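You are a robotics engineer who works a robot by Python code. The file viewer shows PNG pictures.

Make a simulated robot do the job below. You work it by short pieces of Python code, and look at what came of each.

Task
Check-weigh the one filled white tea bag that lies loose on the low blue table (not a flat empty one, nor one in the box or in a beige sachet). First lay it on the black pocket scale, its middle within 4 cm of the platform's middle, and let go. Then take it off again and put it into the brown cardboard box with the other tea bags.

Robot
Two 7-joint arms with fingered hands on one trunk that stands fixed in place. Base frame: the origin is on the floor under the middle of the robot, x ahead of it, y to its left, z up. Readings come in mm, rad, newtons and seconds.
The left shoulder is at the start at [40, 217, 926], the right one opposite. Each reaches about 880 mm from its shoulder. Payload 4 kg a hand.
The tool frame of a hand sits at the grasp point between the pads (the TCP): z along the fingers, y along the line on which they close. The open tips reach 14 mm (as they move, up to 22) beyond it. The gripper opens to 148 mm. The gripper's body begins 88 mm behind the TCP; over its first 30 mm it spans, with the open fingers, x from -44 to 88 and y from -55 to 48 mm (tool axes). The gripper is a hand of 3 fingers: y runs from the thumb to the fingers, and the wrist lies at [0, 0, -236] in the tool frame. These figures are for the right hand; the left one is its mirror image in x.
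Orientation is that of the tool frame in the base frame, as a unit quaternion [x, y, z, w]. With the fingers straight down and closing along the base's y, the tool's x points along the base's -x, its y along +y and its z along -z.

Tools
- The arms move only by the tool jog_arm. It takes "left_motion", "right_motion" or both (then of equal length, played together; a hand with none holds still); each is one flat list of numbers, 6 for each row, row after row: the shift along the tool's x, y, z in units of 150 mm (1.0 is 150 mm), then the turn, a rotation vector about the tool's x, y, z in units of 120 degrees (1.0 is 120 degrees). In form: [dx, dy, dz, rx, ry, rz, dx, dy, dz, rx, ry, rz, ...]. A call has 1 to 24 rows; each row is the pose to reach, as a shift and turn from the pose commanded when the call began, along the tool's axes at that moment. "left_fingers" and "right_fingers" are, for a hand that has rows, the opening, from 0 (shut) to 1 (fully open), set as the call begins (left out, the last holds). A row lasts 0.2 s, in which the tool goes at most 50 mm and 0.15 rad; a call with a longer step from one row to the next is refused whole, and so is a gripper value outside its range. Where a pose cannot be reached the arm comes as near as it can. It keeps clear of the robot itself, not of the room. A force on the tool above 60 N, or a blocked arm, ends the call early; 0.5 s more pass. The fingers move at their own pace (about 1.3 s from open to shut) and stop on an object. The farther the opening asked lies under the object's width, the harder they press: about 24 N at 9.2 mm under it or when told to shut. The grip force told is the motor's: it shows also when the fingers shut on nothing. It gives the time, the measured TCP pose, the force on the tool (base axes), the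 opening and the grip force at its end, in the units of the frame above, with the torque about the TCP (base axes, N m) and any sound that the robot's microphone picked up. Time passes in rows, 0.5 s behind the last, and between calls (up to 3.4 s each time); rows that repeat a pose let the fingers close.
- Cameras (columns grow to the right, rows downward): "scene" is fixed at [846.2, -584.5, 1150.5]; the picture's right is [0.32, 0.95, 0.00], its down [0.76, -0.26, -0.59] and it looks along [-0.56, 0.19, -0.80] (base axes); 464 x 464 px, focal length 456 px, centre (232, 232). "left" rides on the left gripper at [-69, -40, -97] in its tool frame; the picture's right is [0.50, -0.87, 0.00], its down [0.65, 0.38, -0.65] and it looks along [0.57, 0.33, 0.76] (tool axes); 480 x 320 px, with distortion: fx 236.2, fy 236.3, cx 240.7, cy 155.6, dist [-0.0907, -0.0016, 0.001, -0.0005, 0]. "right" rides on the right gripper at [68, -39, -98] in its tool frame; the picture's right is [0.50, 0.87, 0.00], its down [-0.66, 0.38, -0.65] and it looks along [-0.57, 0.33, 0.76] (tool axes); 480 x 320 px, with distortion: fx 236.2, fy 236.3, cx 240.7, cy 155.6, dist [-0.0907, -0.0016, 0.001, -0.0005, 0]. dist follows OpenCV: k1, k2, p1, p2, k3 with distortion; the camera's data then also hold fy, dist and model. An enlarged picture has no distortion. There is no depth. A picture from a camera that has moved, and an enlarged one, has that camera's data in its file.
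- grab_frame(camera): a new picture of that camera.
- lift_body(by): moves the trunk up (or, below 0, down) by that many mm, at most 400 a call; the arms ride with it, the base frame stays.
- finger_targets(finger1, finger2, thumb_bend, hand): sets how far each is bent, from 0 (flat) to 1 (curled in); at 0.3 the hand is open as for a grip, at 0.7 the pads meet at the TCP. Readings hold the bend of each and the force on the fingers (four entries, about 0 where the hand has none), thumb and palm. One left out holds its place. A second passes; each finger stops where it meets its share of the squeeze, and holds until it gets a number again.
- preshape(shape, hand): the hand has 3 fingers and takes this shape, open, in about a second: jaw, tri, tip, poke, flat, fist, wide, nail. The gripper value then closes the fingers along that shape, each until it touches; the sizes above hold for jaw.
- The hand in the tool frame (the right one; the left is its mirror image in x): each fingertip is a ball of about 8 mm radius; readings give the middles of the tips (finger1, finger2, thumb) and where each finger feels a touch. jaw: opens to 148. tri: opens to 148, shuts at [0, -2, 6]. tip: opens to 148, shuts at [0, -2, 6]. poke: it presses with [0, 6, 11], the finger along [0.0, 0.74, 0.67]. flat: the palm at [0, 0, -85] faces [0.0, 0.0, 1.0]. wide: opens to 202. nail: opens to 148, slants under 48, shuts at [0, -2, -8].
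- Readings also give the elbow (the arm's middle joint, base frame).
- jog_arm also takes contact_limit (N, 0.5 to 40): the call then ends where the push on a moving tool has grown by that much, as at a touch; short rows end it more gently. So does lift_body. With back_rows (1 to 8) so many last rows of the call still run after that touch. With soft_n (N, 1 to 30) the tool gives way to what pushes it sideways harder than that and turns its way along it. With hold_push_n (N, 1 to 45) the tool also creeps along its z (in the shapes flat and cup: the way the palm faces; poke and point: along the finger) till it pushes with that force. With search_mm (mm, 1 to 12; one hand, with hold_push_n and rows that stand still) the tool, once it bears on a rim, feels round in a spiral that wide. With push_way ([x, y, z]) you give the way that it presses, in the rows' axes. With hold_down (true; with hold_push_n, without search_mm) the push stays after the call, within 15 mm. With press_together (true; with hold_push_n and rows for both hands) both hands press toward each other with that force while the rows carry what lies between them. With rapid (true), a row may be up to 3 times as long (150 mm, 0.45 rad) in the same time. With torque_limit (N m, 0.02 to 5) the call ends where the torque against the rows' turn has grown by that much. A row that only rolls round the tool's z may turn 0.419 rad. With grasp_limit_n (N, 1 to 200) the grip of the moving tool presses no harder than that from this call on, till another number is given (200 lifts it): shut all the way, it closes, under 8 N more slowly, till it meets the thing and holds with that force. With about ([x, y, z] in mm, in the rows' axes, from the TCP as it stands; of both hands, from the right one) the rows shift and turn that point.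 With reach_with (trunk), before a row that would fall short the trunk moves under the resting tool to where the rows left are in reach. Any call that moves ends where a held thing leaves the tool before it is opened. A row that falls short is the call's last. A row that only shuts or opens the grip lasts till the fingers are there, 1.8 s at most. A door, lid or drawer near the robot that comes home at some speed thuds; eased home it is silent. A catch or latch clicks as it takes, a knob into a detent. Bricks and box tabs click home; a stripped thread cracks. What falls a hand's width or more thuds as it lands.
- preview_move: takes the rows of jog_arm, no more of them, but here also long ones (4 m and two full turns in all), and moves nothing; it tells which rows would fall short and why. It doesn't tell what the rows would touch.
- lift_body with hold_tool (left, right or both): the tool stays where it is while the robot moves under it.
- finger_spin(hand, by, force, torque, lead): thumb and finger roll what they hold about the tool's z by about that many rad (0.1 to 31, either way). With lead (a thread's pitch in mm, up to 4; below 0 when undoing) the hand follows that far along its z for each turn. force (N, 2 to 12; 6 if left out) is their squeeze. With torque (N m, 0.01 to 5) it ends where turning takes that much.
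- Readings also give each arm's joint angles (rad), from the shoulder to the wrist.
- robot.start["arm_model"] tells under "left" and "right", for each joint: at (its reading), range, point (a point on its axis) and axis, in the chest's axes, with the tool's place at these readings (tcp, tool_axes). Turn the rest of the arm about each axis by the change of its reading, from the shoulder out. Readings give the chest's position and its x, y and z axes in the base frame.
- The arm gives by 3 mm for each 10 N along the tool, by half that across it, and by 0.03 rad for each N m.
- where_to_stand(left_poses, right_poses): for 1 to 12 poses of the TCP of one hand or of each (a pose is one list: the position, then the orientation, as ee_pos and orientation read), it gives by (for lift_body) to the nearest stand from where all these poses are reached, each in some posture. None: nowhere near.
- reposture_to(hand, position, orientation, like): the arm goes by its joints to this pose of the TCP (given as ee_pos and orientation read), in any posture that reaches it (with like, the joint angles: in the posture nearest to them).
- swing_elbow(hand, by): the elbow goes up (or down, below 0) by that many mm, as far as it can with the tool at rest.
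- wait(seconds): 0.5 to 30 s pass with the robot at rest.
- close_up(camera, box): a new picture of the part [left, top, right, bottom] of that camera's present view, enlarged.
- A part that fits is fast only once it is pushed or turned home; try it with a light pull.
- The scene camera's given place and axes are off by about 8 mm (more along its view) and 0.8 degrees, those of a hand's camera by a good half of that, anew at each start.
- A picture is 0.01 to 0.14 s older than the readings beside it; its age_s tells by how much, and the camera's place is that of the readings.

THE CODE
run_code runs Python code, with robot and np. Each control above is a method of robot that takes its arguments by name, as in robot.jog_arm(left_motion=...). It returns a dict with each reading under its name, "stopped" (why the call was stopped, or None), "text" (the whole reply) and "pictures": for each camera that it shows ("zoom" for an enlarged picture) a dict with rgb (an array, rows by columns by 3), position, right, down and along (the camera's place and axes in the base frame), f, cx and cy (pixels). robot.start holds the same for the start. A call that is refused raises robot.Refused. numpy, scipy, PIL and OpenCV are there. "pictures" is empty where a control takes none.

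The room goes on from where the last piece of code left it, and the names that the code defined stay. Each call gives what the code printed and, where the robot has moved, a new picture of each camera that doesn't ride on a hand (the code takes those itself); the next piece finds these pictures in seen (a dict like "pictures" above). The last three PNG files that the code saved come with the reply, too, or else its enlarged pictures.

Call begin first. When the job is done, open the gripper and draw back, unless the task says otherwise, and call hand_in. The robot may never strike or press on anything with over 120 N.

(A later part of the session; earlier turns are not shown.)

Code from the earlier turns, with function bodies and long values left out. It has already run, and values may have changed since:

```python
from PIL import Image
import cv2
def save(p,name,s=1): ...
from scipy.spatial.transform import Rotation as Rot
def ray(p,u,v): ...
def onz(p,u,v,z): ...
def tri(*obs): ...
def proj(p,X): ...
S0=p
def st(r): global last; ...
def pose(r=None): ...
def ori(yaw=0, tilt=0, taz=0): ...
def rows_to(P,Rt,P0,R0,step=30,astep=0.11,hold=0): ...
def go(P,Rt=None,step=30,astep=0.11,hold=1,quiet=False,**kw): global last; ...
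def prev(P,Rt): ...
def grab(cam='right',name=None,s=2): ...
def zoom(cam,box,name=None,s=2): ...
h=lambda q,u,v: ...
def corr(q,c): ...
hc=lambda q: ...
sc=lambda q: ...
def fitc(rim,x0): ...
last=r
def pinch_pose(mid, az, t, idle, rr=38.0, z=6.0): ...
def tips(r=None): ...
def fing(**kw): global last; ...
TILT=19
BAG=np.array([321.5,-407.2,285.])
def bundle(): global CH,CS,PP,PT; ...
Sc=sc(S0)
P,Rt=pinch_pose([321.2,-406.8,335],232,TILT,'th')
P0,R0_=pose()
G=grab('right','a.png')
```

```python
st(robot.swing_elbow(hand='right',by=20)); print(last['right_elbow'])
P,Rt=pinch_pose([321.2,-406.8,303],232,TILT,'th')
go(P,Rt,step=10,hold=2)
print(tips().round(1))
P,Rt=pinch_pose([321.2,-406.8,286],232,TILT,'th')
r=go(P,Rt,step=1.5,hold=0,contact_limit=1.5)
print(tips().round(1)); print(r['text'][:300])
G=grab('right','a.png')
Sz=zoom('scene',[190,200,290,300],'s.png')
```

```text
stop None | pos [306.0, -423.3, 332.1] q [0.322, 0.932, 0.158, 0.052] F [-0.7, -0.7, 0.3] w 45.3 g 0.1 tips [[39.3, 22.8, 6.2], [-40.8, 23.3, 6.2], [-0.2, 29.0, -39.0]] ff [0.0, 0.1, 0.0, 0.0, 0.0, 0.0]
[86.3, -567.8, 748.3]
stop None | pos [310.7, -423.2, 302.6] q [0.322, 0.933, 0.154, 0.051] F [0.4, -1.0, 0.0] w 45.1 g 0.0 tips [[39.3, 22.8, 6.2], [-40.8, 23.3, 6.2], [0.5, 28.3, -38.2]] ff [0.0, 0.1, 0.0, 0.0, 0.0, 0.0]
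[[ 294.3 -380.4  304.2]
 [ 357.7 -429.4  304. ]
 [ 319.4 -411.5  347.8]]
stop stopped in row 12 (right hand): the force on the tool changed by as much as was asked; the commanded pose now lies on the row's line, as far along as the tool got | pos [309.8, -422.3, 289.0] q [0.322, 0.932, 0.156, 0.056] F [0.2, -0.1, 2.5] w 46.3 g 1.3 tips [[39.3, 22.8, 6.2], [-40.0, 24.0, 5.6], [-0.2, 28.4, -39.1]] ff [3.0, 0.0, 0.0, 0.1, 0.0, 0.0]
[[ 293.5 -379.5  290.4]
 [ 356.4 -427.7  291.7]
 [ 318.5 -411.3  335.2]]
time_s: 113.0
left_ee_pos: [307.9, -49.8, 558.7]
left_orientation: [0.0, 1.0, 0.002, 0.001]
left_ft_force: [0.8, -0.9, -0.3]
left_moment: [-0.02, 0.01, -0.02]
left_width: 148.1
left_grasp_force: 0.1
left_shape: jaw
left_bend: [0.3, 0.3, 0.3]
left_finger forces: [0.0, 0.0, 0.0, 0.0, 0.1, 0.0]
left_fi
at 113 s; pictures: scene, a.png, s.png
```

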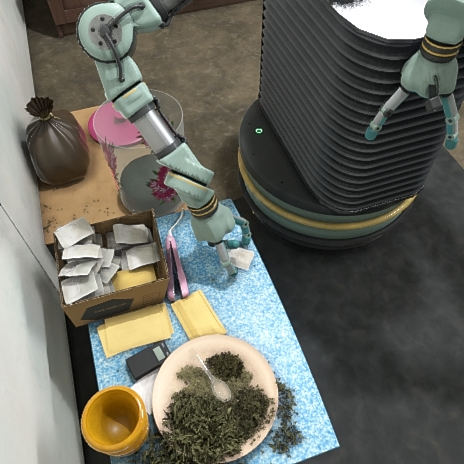

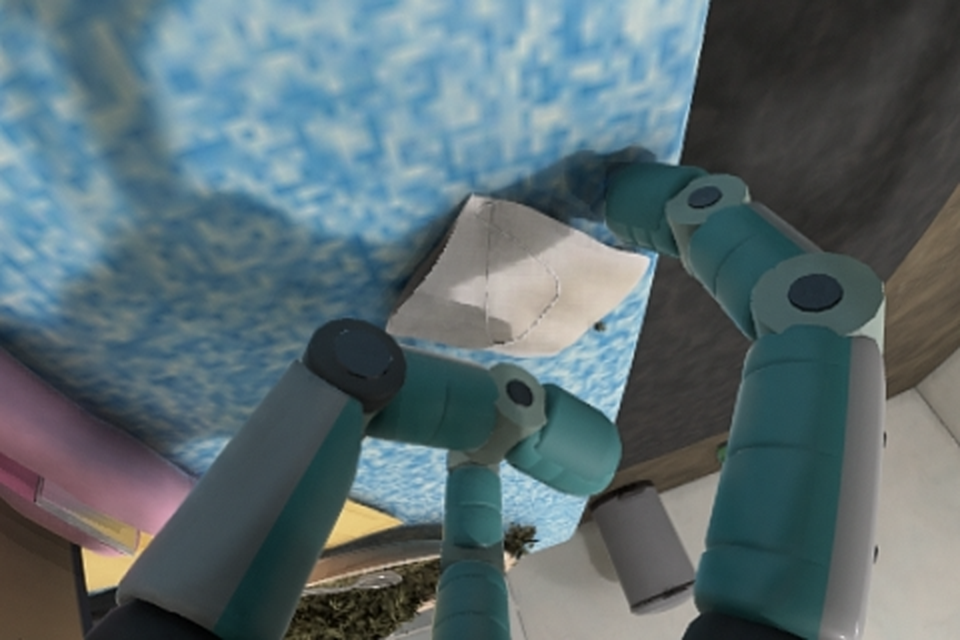

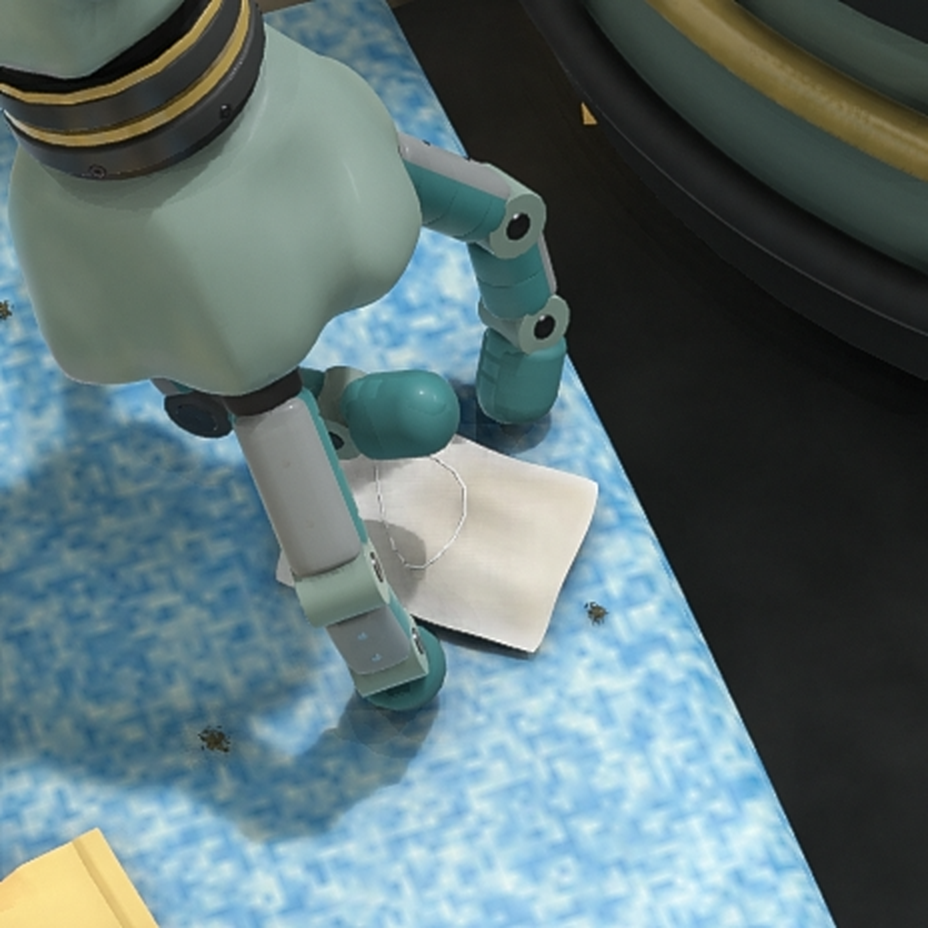

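```python
def rel(d,rv=(0,0,0),step=10,hold=1,quiet=False,**kw):
    global last
    P0,R0_=pose()
    rows=rows_to(P0+np.array(d,float),Rot.from_rotvec(rv)*R0_,P0,R0_,step,0.1,hold)
    last=robot.jog_arm(right_motion=[float(x) for x in np.concatenate(rows)],**kw)
    if not quiet: st(last)
    return last
ax=np.array([np.cos(np.radians(52)),np.sin(np.radians(52)),0])
rel([-0.5,-0.3,1.6],ax*0.010); print(tips().round(1))
for b in (0.52,0.54,0.56,0.58):
    fing(finger1=b,finger2=b); print(b,last['right_bend'],last['right_fingertips'][:2],last['right_finger forces'],last['right_ft_force'],tips()[:2,2].round(1))
G=grab('right','a.png')
Sz=zoom('scene',[190,200,290,300],'s.png')
print(last['text'][600:])
```

```text
stop None | pos [309.0, -421.9, 289.9] q [0.322, 0.933, 0.156, 0.051] F [-0.3, -0.1, 0.3] w 45.6 g 0.0 tips [[41.6, 23.6, 6.1], [-40.0, 24.0, 5.6], [-0.1, 28.2, -37.9]] ff [0.0, 0.1, 0.0, 0.1, 0.0, 0.1]
[[ 291.2 -377.1  292. ]
 [ 355.6 -427.2  292.2]
 [ 318.1 -410.8  334.9]]
0.52 [0.52, 0.52, 1.0] [[36.2, 21.4, 6.3], [-36.1, 20.7, 6.1]] [0.0, 0.1, 0.0, 0.0, 0.1, 0.1] [-1.0, 0.7, -0.8] [291.  290.7]
0.54 [0.54, 0.55, 1.0] [[32.3, 19.5, 5.9], [-32.0, 18.4, 5.1]] [0.5, 0.0, 0.1, 0.0, 0.0, 0.1] [0.0, -0.4, -0.1] [290.9 291. ]
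0.56 [0.56, 0.56, 1.0] [[29.2, 17.2, 5.9], [-29.8, 17.6, 6.4]] [0.5, 1.6, 0.0, 0.0, 0.0, 0.0] [0.6, 1.1, 2.6] [290.4 289.8]
0.58 [0.57, 0.56, 1.0] [[28.1, 15.7, 6.9], [-28.4, 16.0, 5.9]] [1.6, 2.4, 0.1, 0.0, 0.0, 0.0] [0.1, 0.3, 4.0] [289.  289.8]
t_force: [0.1, 0.3, 4.0]
right_mean force: [0.5, -0.04, 2.79]
right_moment: [0.06, -0.05, 0.0]
right_width: 39.2
right_grasp_force: 1.5
right_shape: fingers
right_bend: [0.57, 0.56, 1.0]
right_finger forces: [1.6, 2.4, 0.1, 0.0, 0.0, 0.0]
right_fingertips: [[28.1, 15.7, 6.9], [-28.4, 16.0, 5.9], [0.3, 28.9, -38.7]]
right_touch: [[29.0, 11.8, 14.8], [-30.7, 11.5, 14.9], -]
right_joint angles: [0.361, 1.278, -1.258, 1.67, 1.459, -0.564, -0.414]
right_elbow: [95.2, -556.4, 721.9]
trunk travel left (down, up): [-10.0, 496.0]
chest position: [-6.1, -1.9, 841.5]
chest axes: [[1.0, -0.0001, 0.0083], [0.0001, 1.0, 0.0012], [-0.0083, -0.0012, 1.0]]
at 120 s; pictures: scene, a.png, s.png
```

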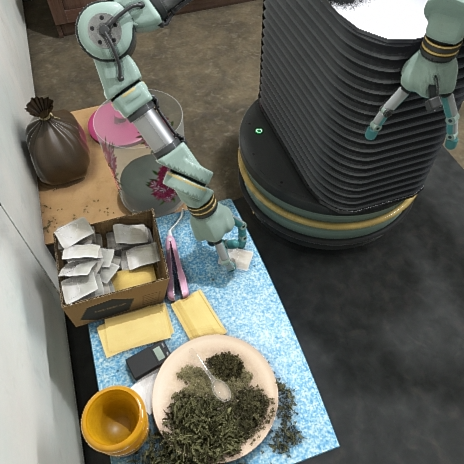

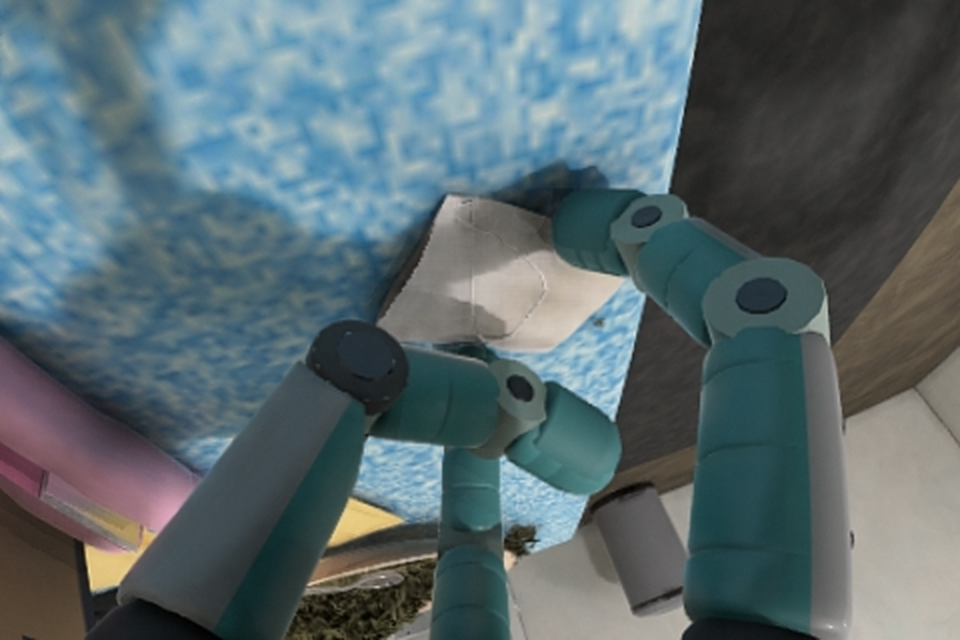

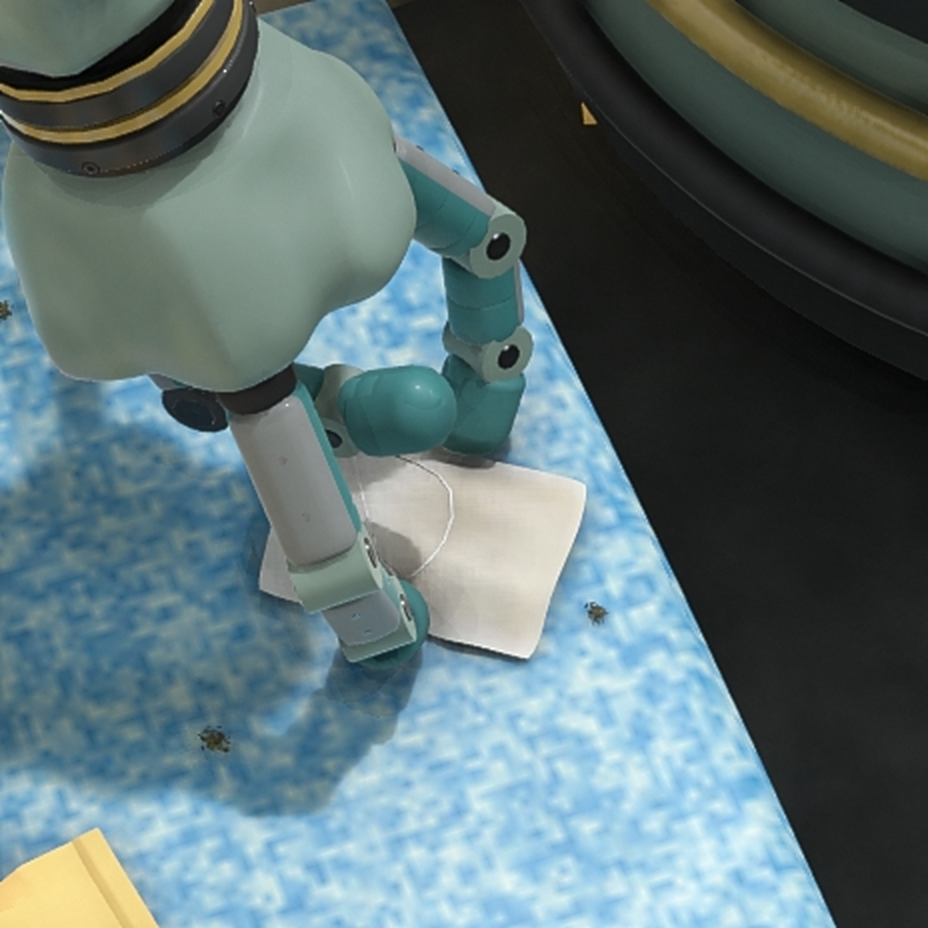

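```python
Gz=zoom('right',[175,80,335,190],'az.png')
Sz=zoom('scene',[205,225,270,290],'s.png')
```

```text
at 120 s; pictures: az.png, s.png
```

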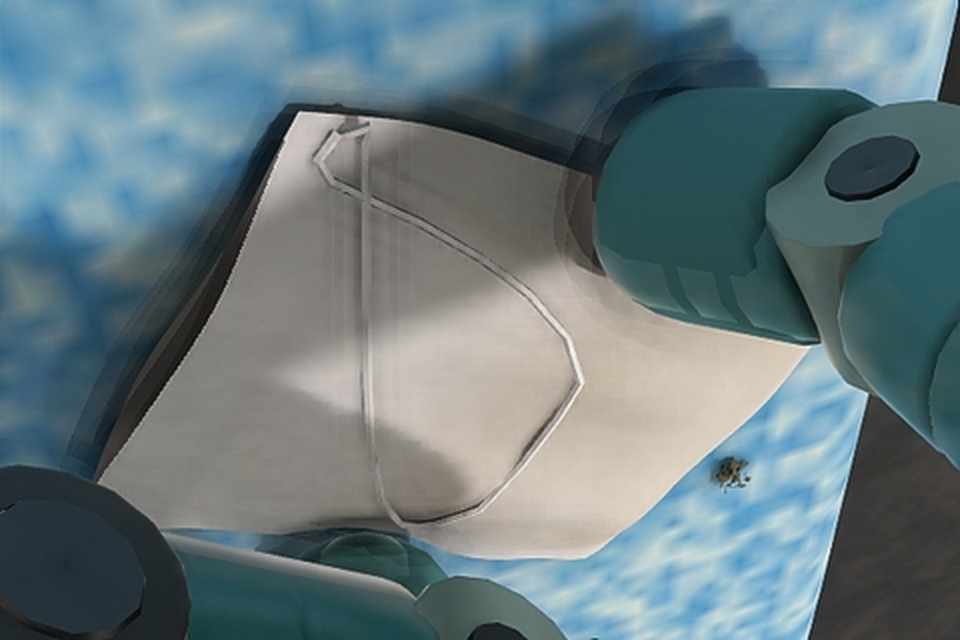

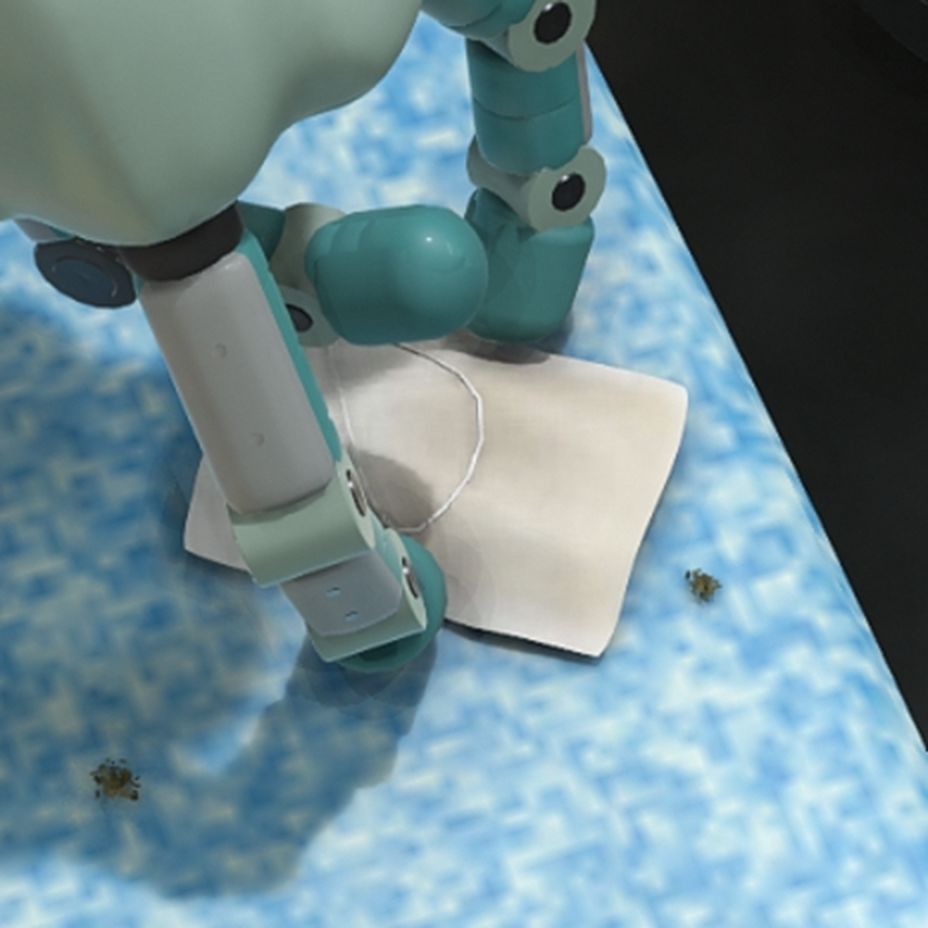

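```python
def fi(): print(last['right_bend'],last['right_fingertips'][:2],'ff',last['right_finger forces'][:2],'touch',last.get('right_touch'),'F',last.get('right_mean force',last['right_ft_force']),'z',tips()[:2,2].round(1),last['stopped'])
fing(finger1=0.60,finger2=0.60); fi()
rel([0,0,2],step=1,quiet=True); fi()
rel([0,0,10],step=2,hold=2,quiet=True); fi()
Gz=zoom('right',[175,80,335,190],'az.png')
Sz=zoom('scene',[200,215,278,293],'s.png')
```

```text
[0.57, 0.6, 1.0] [[28.8, 15.5, 7.6], [-22.1, 11.2, 5.7]] ff [2.5, 3.1] touch [[31.3, 11.2, 16.3], [-24.6, 8.1, 15.0], None] F [-0.3, 0.26, 5.05] z [289.7 289.8] None
[0.57, 0.6, 1.0] [[26.7, 13.9, 7.3], [-22.8, 14.5, 5.7]] ff [1.3, 0.0] touch [[29.5, 10.7, 16.2], None, None] F [-0.3, 0.8, 1.0] z [289.1 290.6] stopped in row 3 (right hand): the held thing left the tool; the commanded pose is now the measured one
[0.58, 0.6, 1.0] [[24.9, 15.2, 8.4], [-22.8, 14.5, 5.7]] ff [0.1, 0.1] touch None F [0.21, 0.22, 0.26] z [299.1 301.2] None
at 124 s; pictures: scene, az.png, s.png
```

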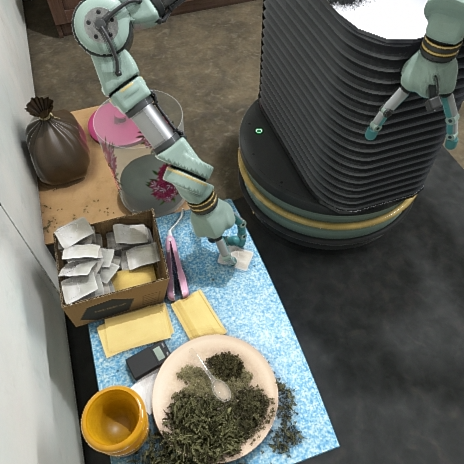

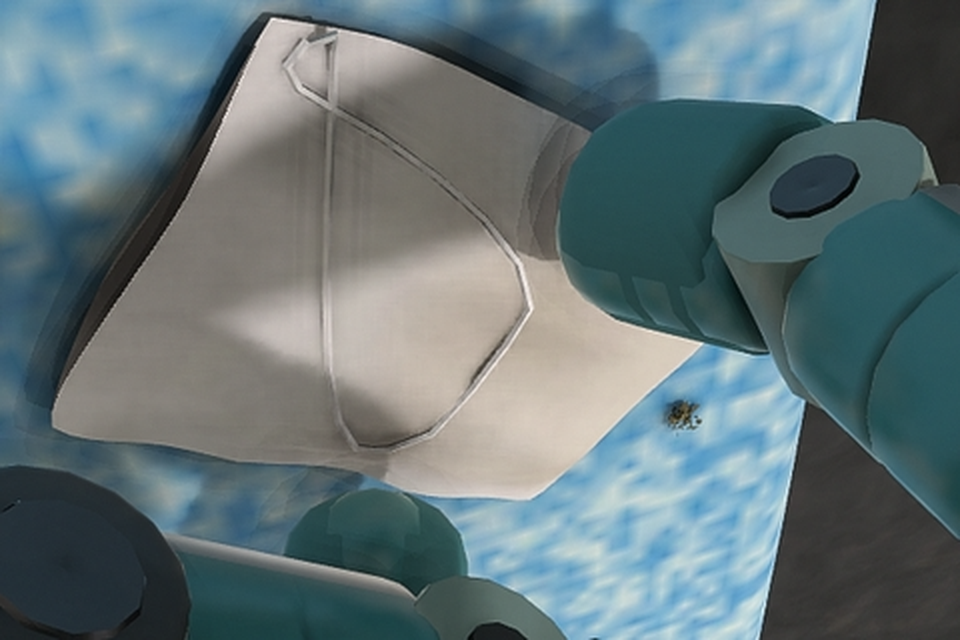

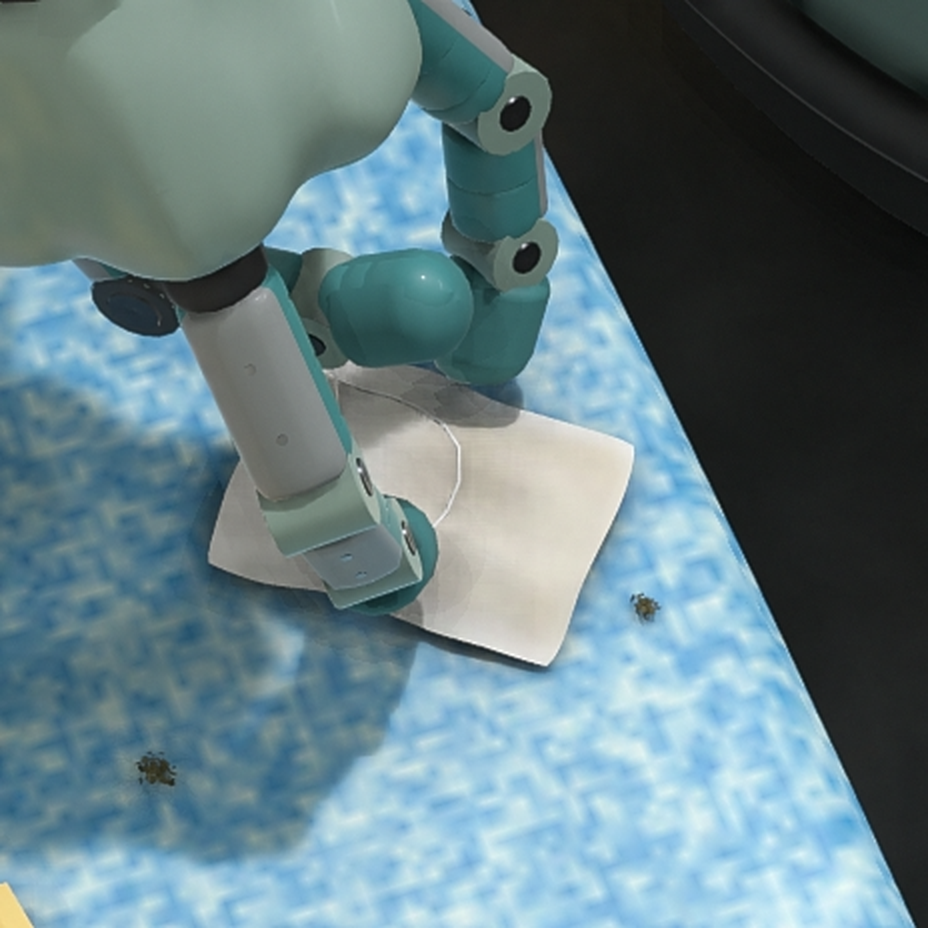

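```python
cs=[onz(sc(Sz),u/2,v/2,285) for u,v in [(634,447),(548,667),(208,560)]]
print(np.round(cs,1)); BAG=(cs[0]+cs[2])/2; print(BAG, np.degrees(np.arctan2(*(cs[1]-cs[2])[[1,0]])))
rel([0,0,6],quiet=True)
fing(finger1=0.5,finger2=0.5); fing(finger1=0.5,finger2=0.5); fi()
def mid(): return tips()[:2].mean(0)
tgt=np.r_[BAG[:2]+ax[:2]*7,0]
d=tgt-mid(); d[2]=0; rel(d,quiet=True); print(mid())
d=np.array([0,0,291.2-mid()[2]]); rel(d,step=2,hold=2,quiet=True,contact_limit=2); fi(); print(mid())
ims=[]
def snap():
    a=zoom('right',[175,80,335,190]); b=zoom('scene',[205,225,270,290])
    ims.append(np.hstack([a['rgb'][:320],cv2.resize(b['rgb'],(320,320))]))
snap()
for b in (0.54,0.57,0.60):
    fing(finger1=b,finger2=b); fi()
    fz=last['right_mean force'][2]
    if fz>1.0: rel([0,0,min(1.2,0.3+fz*0.25)],quiet=True); fi()
    snap()
Image.fromarray(np.vstack(ims).astype(np.uint8)).save('m.png')
```

```text
[[ 321.3 -368.2  285. ]
 [ 361.6 -400.2  285. ]
 [ 318.9 -452.4  285. ]]
[ 320.08240176 -410.25806737  285.        ] 50.699885086653985
[0.5, 0.5, 1.0] [[37.8, 22.1, 6.2], [-37.3, 22.2, 5.8]] ff [0.1, 0.0] touch None F [0.25, -0.25, 0.11] z [309.7 309.9] None
[ 324.56637321 -405.55216152  309.01042297]
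[0.5, 0.5, 1.0] [[37.8, 22.1, 6.2], [-37.3, 22.2, 5.8]] ff [0.0, 0.0] touch None F [-0.06, -0.31, 0.24] z [289.  289.2] None
[ 324.96637321 -405.15216152  289.11042297]
[0.54, 0.54, 1.0] [[32.0, 18.8, 5.2], [-33.1, 18.6, 5.2]] ff [0.1, 1.9] touch [None, [-35.1, 14.4, 14.1], None] F [0.13, -0.17, 1.2] z [289.2 288.9] None
[0.54, 0.55, 1.0] [[32.9, 18.7, 6.7], [-31.1, 18.3, 5.9]] ff [0.0, 0.1] touch None F [-0.9, 0.3, -0.3] z [290.5 290.8] None
[0.57, 0.56, 1.0] [[28.1, 15.8, 4.8], [-29.1, 16.3, 5.7]] ff [0.1, 0.0] touch None F [0.15, 0.08, 0.36] z [291.4 290.5] None
[0.6, 0.62, 1.0] [[23.1, 13.6, 4.1], [-20.5, 11.0, 5.7]] ff [0.3, 2.4] touch [[24.7, 7.6, 15.5], [-22.0, 5.7, 14.3], None] F [0.68, 0.0, 2.31] z [291.8 289.4] None
[0.6, 0.62, 1.0] [[22.0, 12.6, 6.0], [-21.1, 12.1, 5.4]] ff [0.5, 1.5] touch [[24.2, 7.8, 15.7], [-21.7, 7.2, 13.1], None] F [-0.7, 0.1, 2.2] z [289.9 290.1] stopped in row 2 (right hand): the held thing left the tool; the commanded pose is now the measured one
at 137 s; pictures: scene, m.png
```

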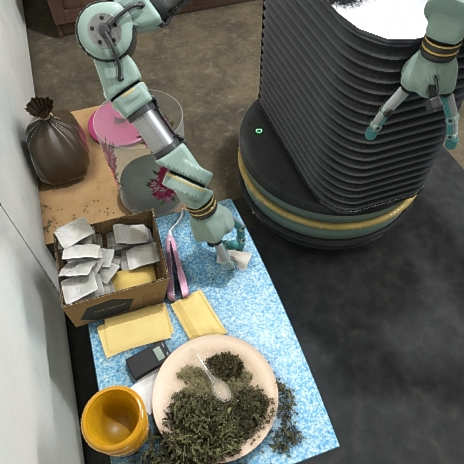

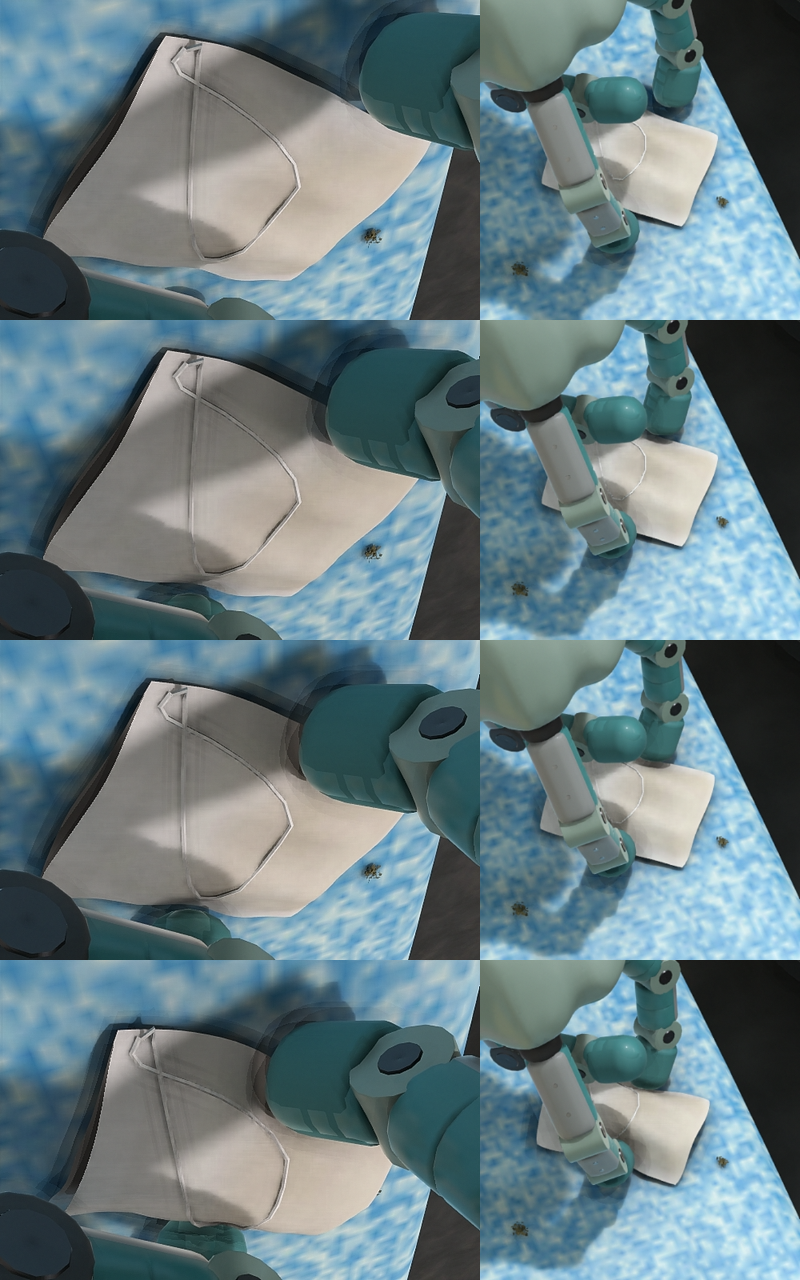

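```python
ims=[]
for b in (0.63,0.66,0.69):
    rel([0,0,1.0],quiet=True); fi()
    fing(finger1=b,finger2=b); fi()
    snap()
Image.fromarray(np.vstack(ims).astype(np.uint8)).save('m.png')
```

```text
[0.6, 0.6, 1.0] [[22.0, 12.6, 6.0], [-22.8, 13.4, 4.8]] ff [0.0, 0.0] touch None F [0.2, -0.6, 0.4] z [290.1 291.2] stopped in row 2 (right hand): the held thing left the tool; the commanded pose is now the measured one
[0.63, 0.65, 1.0] [[18.0, 10.7, 6.0], [-15.0, 8.1, 5.0]] ff [1.2, 0.9] touch [[18.7, 5.9, 15.7], [-17.3, 3.1, 13.9], None] F [0.23, -0.07, 1.74] z [289.9 289.8] None
[0.63, 0.63, 1.0] [[19.3, 9.7, 5.7], [-18.2, 11.0, 6.8]] ff [0.0, 0.1] touch None F [-0.5, 0.4, -0.2] z [290.1 289.2] stopped in row 2 (right hand): the held thing left the tool; the commanded pose is now the measured one
[0.66, 0.67, 1.0] [[13.6, 8.4, 6.9], [-11.9, 6.5, 5.9]] ff [1.0, 0.0] touch [[14.4, 2.6, 14.7], None, None] F [0.13, -0.06, 0.7] z [288.7 288.9] None
[0.66, 0.66, 1.0] [[13.5, 7.3, 4.9], [-13.2, 8.2, 5.7]] ff [0.1, 0.7] touch [None, [-14.8, 2.7, 15.5], None] F [-0.3, 0.7, -0.5] z [290.2 289.6] None
[0.69, 0.68, 1.0] [[8.6, 5.6, 6.4], [-9.9, 5.5, 7.0]] ff [0.1, 3.7] touch [None, [-10.1, 1.0, 15.7], None] F [1.05, 0.15, 3.06] z [290.9 290.3] None
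at 145 s; pictures: scene, m.png
```

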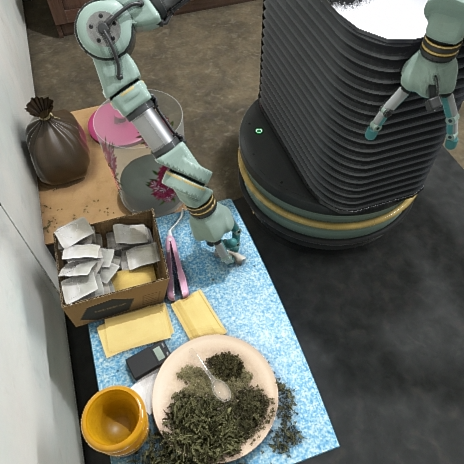

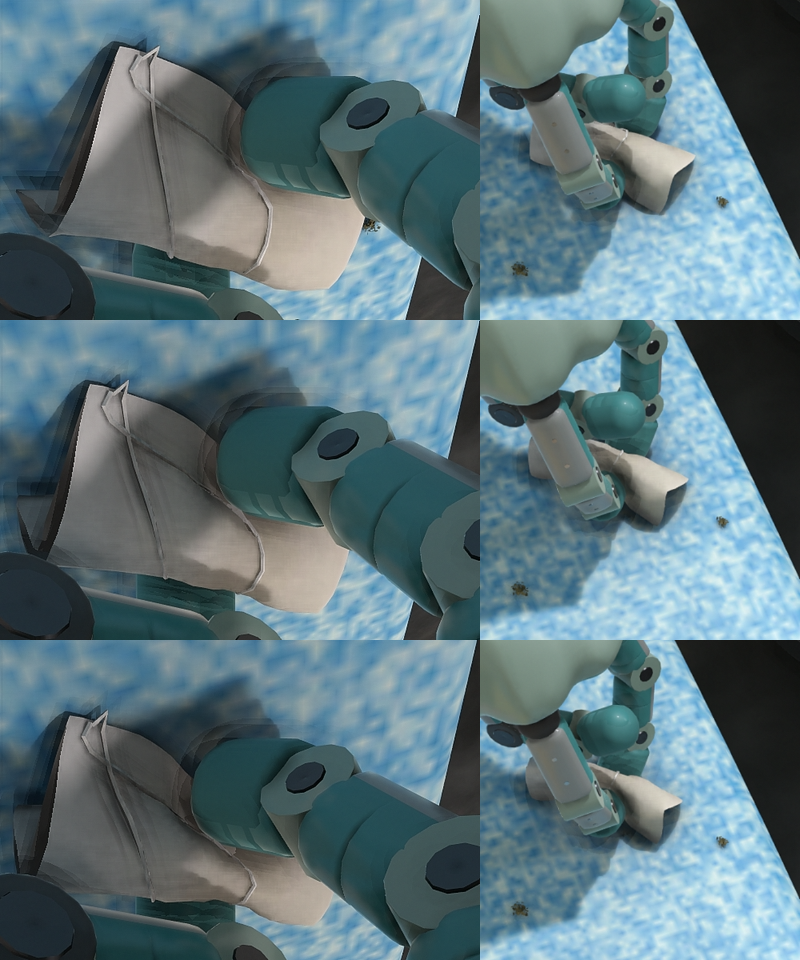

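```python
ims=[]
rel([0,0,1.5],step=1,quiet=True); fi()
fing(finger1=0.70,finger2=0.70); fi()
rel([0,0,8],step=2,quiet=True); fi()
snap()
rel([0,0,25],step=4,hold=3,quiet=True); fi()
snap()
Image.fromarray(np.vstack(ims).astype(np.uint8)).save('m.png')
G=grab('right','a.png')
print(last['right_grasp_force'],last['right_width'],mid())
```

```text
[0.68, 0.69, 1.0] [[10.5, 4.3, 6.1], [-7.9, 4.0, 7.1]] ff [0.0, 1.5] touch [None, [-10.6, -1.0, 16.1], None] F [0.8, 1.1, 1.3] z [290.9 289.8] None
[0.68, 0.69, 1.0] [[10.0, 4.4, 7.8], [-7.6, 5.2, 7.4]] ff [0.8, 0.0] touch [[11.0, 0.1, 15.5], None, None] F [0.34, 0.11, 1.25] z [288.5 289.1] None
[0.69, 0.69, 1.0] [[9.7, 3.8, 5.6], [-9.0, 4.7, 5.9]] ff [0.0, 0.0] touch None F [-0.7, -0.4, 0.3] z [290.6 290.5] stopped in row 2 (right hand): the held thing left the tool; the commanded pose is now the measured one
[0.69, 0.69, 1.0] [[9.7, 3.8, 5.6], [-9.3, 5.1, 7.2]] ff [0.1, 0.0] touch None F [0.07, -0.22, -0.11] z [316.1 314.9] None
0.0 40.1 [ 313.11516981 -417.32542613  315.49036733]
at 152 s; pictures: scene, m.png, a.png
```

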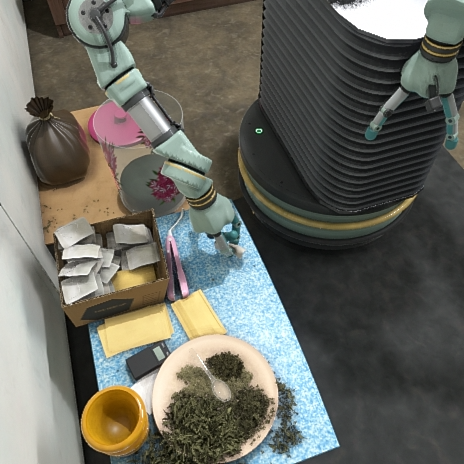

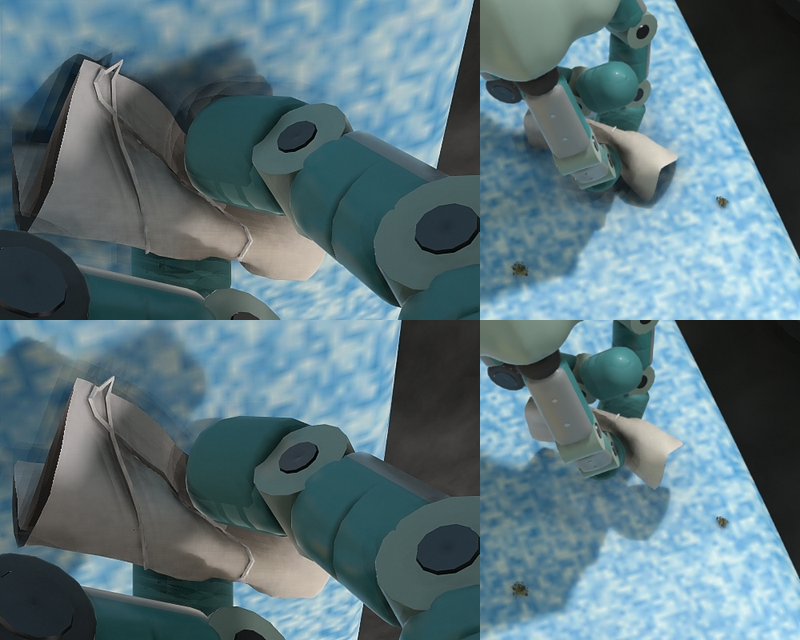

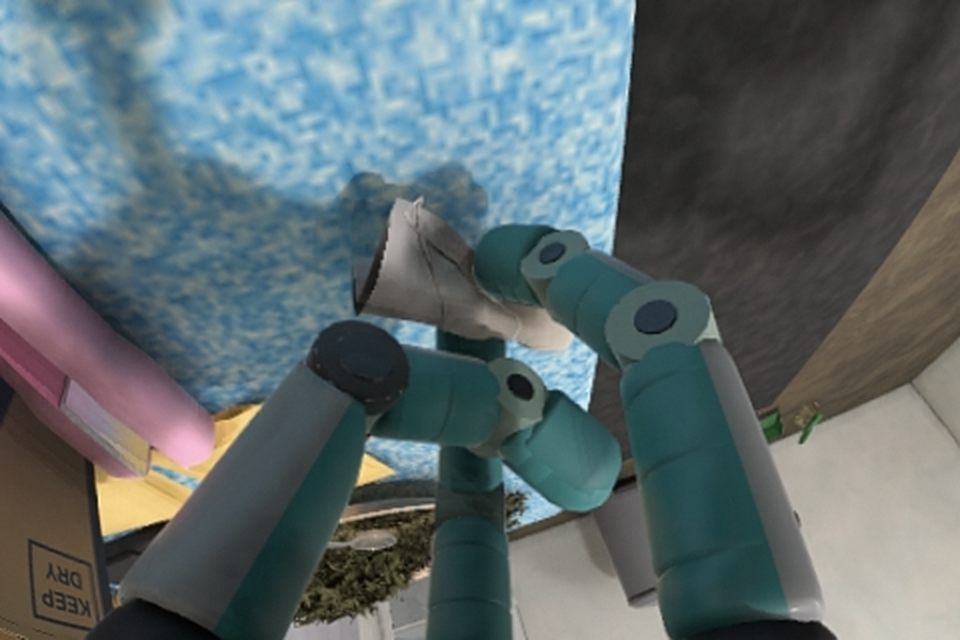

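```python
ims=[]
a0=zoom('right',[165,80,325,190])
st(robot.wait(seconds=3))
a1=zoom('right',[165,80,325,190])
def held_pose(m,az,t=TILT):
    yaw=(az+90+180)%360-180
    Rt=ori(yaw,t,az)
    return np.array(m,float)-Rt.apply(np.array(last['right_fingertips'])[:2].mean(0)),Rt
print(prev(*held_pose([494,-660,308],102)))
for m,az in [([320,-430,350],232),([345,-445,370],190),([365,-455,380],145),([390,-470,390],102)]:
    r=go(*held_pose(m,az),step=15,astep=0.07,hold=0)
    if r['stopped']: break
a2=zoom('right',[165,80,325,190])
Image.fromarray(np.vstack([a['rgb'] for a in (a0,a1,a2)]).astype(np.uint8)).save('m.png')
u,v=proj(sc(S0),mid()); Sz=zoom('scene',[u-39,v-39,u+39,v+39],'s.png')
print(last['right_joint angles'],last['right_elbow'])
```

```text
stop None | pos [309.4, -422.3, 320.0] q [0.323, 0.932, 0.156, 0.052] F [-0.3, -0.1, -0.2] w 39.7 g 0.0 tips [[9.7, 3.8, 5.6], [-9.3, 5.1, 7.2], [0.5, 28.1, -41.9]] ff [0.0, 0.1, 0.0, 0.0, 0.0, 0.0]
every row is in reach
right fingertips at the last pose, as now bent (base frame): [[503.0, -659.0, 308.0], [485.0, -664.0, 308.0], [495.0, -667.0, 362.0]]
stop None | pos [315.6, -437.2, 354.8] q [0.323, 0.932, 0.156, 0.052] F [-0.2, 0.8, -0.5] w 39.2 g 0.2 tips [[9.7, 3.8, 5.6], [-9.3, 5.1, 7.2], [0.5, 28.1, -41.9]] ff [0.1, 0.0, 0.0, 0.1, 0.0, 0.0]
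stop None | pos [339.9, -446.5, 373.8] q [0.632, 0.757, 0.129, 0.108] F [0.5, -0.2, 0.0] w 40.1 g 0.1 tips [[9.7, 3.8, 5.6], [-9.3, 5.1, 7.2], [-0.4, 26.6, -42.8]] ff [0.1, 0.0, 0.0, 0.0, 0.1, 0.1]
stop None | pos [360.8, -450.6, 385.7] q [0.875, 0.455, 0.077, 0.147] F [0.1, -0.2, 0.3] w 40.0 g 0.0 tips [[9.7, 3.8, 5.6], [-9.3, 5.1, 7.2], [-0.4, 26.6, -42.8]] ff [0.1, 0.1, 0.1, 0.0, 0.1, 0.1]
stop None | pos [388.1, -466.1, 394.7] q [0.981, 0.102, 0.016, 0.167] F [-0.5, -0.5, -0.7] w 39.8 g 0.1 tips [[9.3, 3.7, 6.7], [-9.3, 5.1, 7.2], [0.0, 27.9, -42.3]] ff [0.0, 0.0, 0.0, 0.0, 0.0, 0.0]
[0.555, 1.112, -0.991, 1.848, 1.354, -1.813, 2.642] [151.7, -533.7, 693.3]
at 166 s; pictures: scene, m.png, s.png
```

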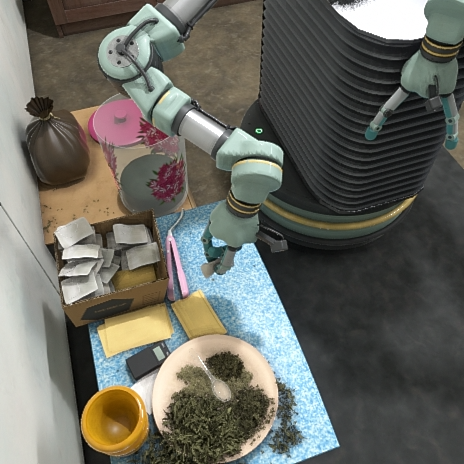

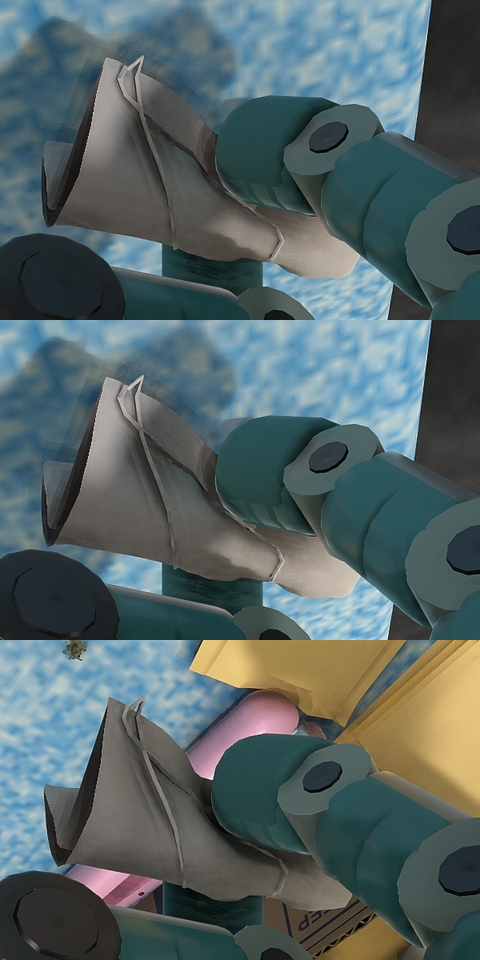

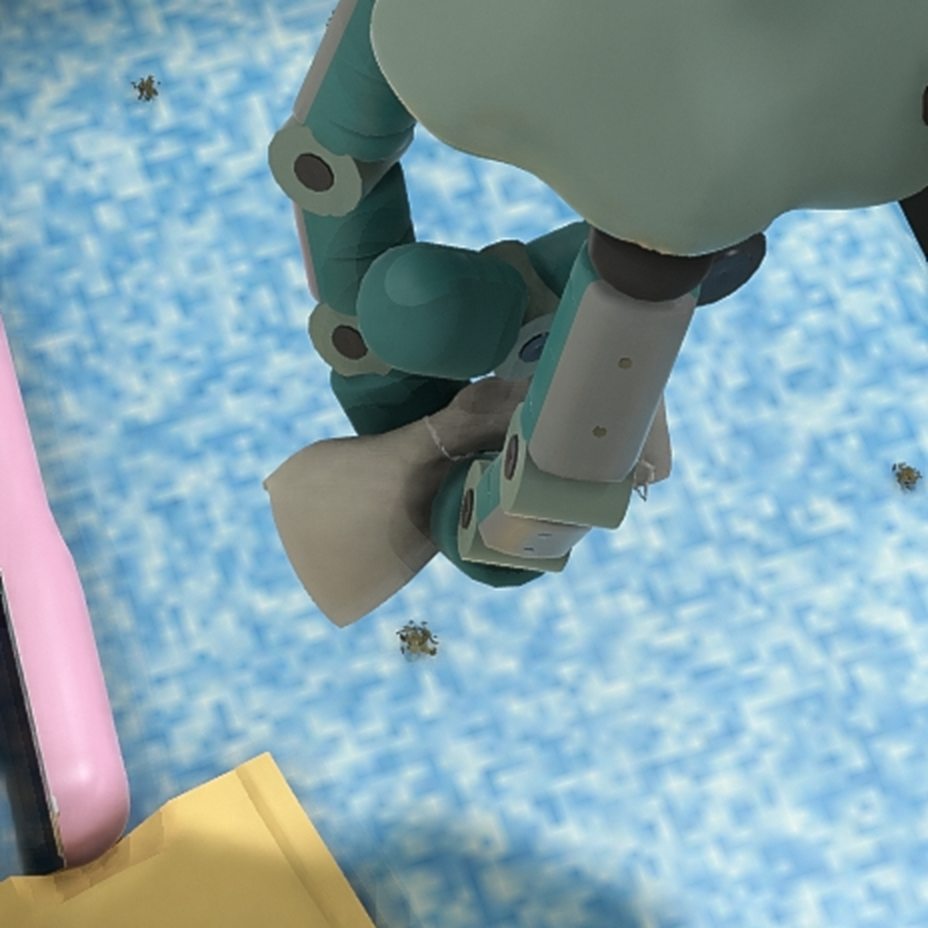

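```python
for m,az in [([465,-560,395],102),([494,-656,375],102),([494,-656,340],102)]:
    r=go(*held_pose(m,az),step=14,astep=0.07,hold=0)
    if r['stopped']: break
rel([0,0,0],quiet=True); print(mid(),last['right_joint angles'],last['right_elbow'])
G=grab('right','a.png')
Gz=zoom('right',[150,50,330,190],'az.png')
u,v=proj(sc(S0),[494,-660,315]); Sz=zoom('scene',[u-45,v-45,u+45,v+45],'s.png')
print([ (2*proj(hc(Gz),PT[n])).round(0) for n in ('pA','pB','pC','pD')])
```

```text
stop None | pos [463.4, -552.2, 399.9] q [0.982, 0.102, 0.018, 0.161] F [-0.1, 0.7, -0.3] w 40.5 g 0.1 tips [[8.8, 2.6, 7.4], [-9.3, 5.1, 7.2], [-0.2, 25.2, -43.4]] ff [0.0, 0.0, 0.1, 0.0, 0.1, 0.0]
stop None | pos [492.2, -648.0, 381.1] q [0.981, 0.107, 0.016, 0.164] F [-0.4, 0.2, -0.4] w 40.3 g 0.1 tips [[9.2, 3.9, 6.7], [-9.3, 5.1, 7.2], [0.2, 28.0, -42.1]] ff [0.0, 0.0, 0.0, 0.0, 0.0, 0.0]
stop None | pos [493.8, -650.9, 343.3] q [0.981, 0.103, 0.016, 0.163] F [0.1, 0.9, -0.6] w 40.6 g 0.1 tips [[9.2, 3.9, 6.7], [-9.3, 5.1, 7.2], [-0.1, 27.1, -43.5]] ff [0.0, 0.0, 0.0, 0.0, 0.0, 0.1]
[ 495.08881746 -657.27589216  338.0773104 ] [0.812, 0.803, -0.859, 0.583, 1.216, -1.264, 1.51] [249.0, -464.1, 668.1]
[array([496., 388.]), array([226., 329.]), array([344.,  78.]), array([635., 189.])]
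at 174 s; pictures: scene, a.png, az.png, s.png
```

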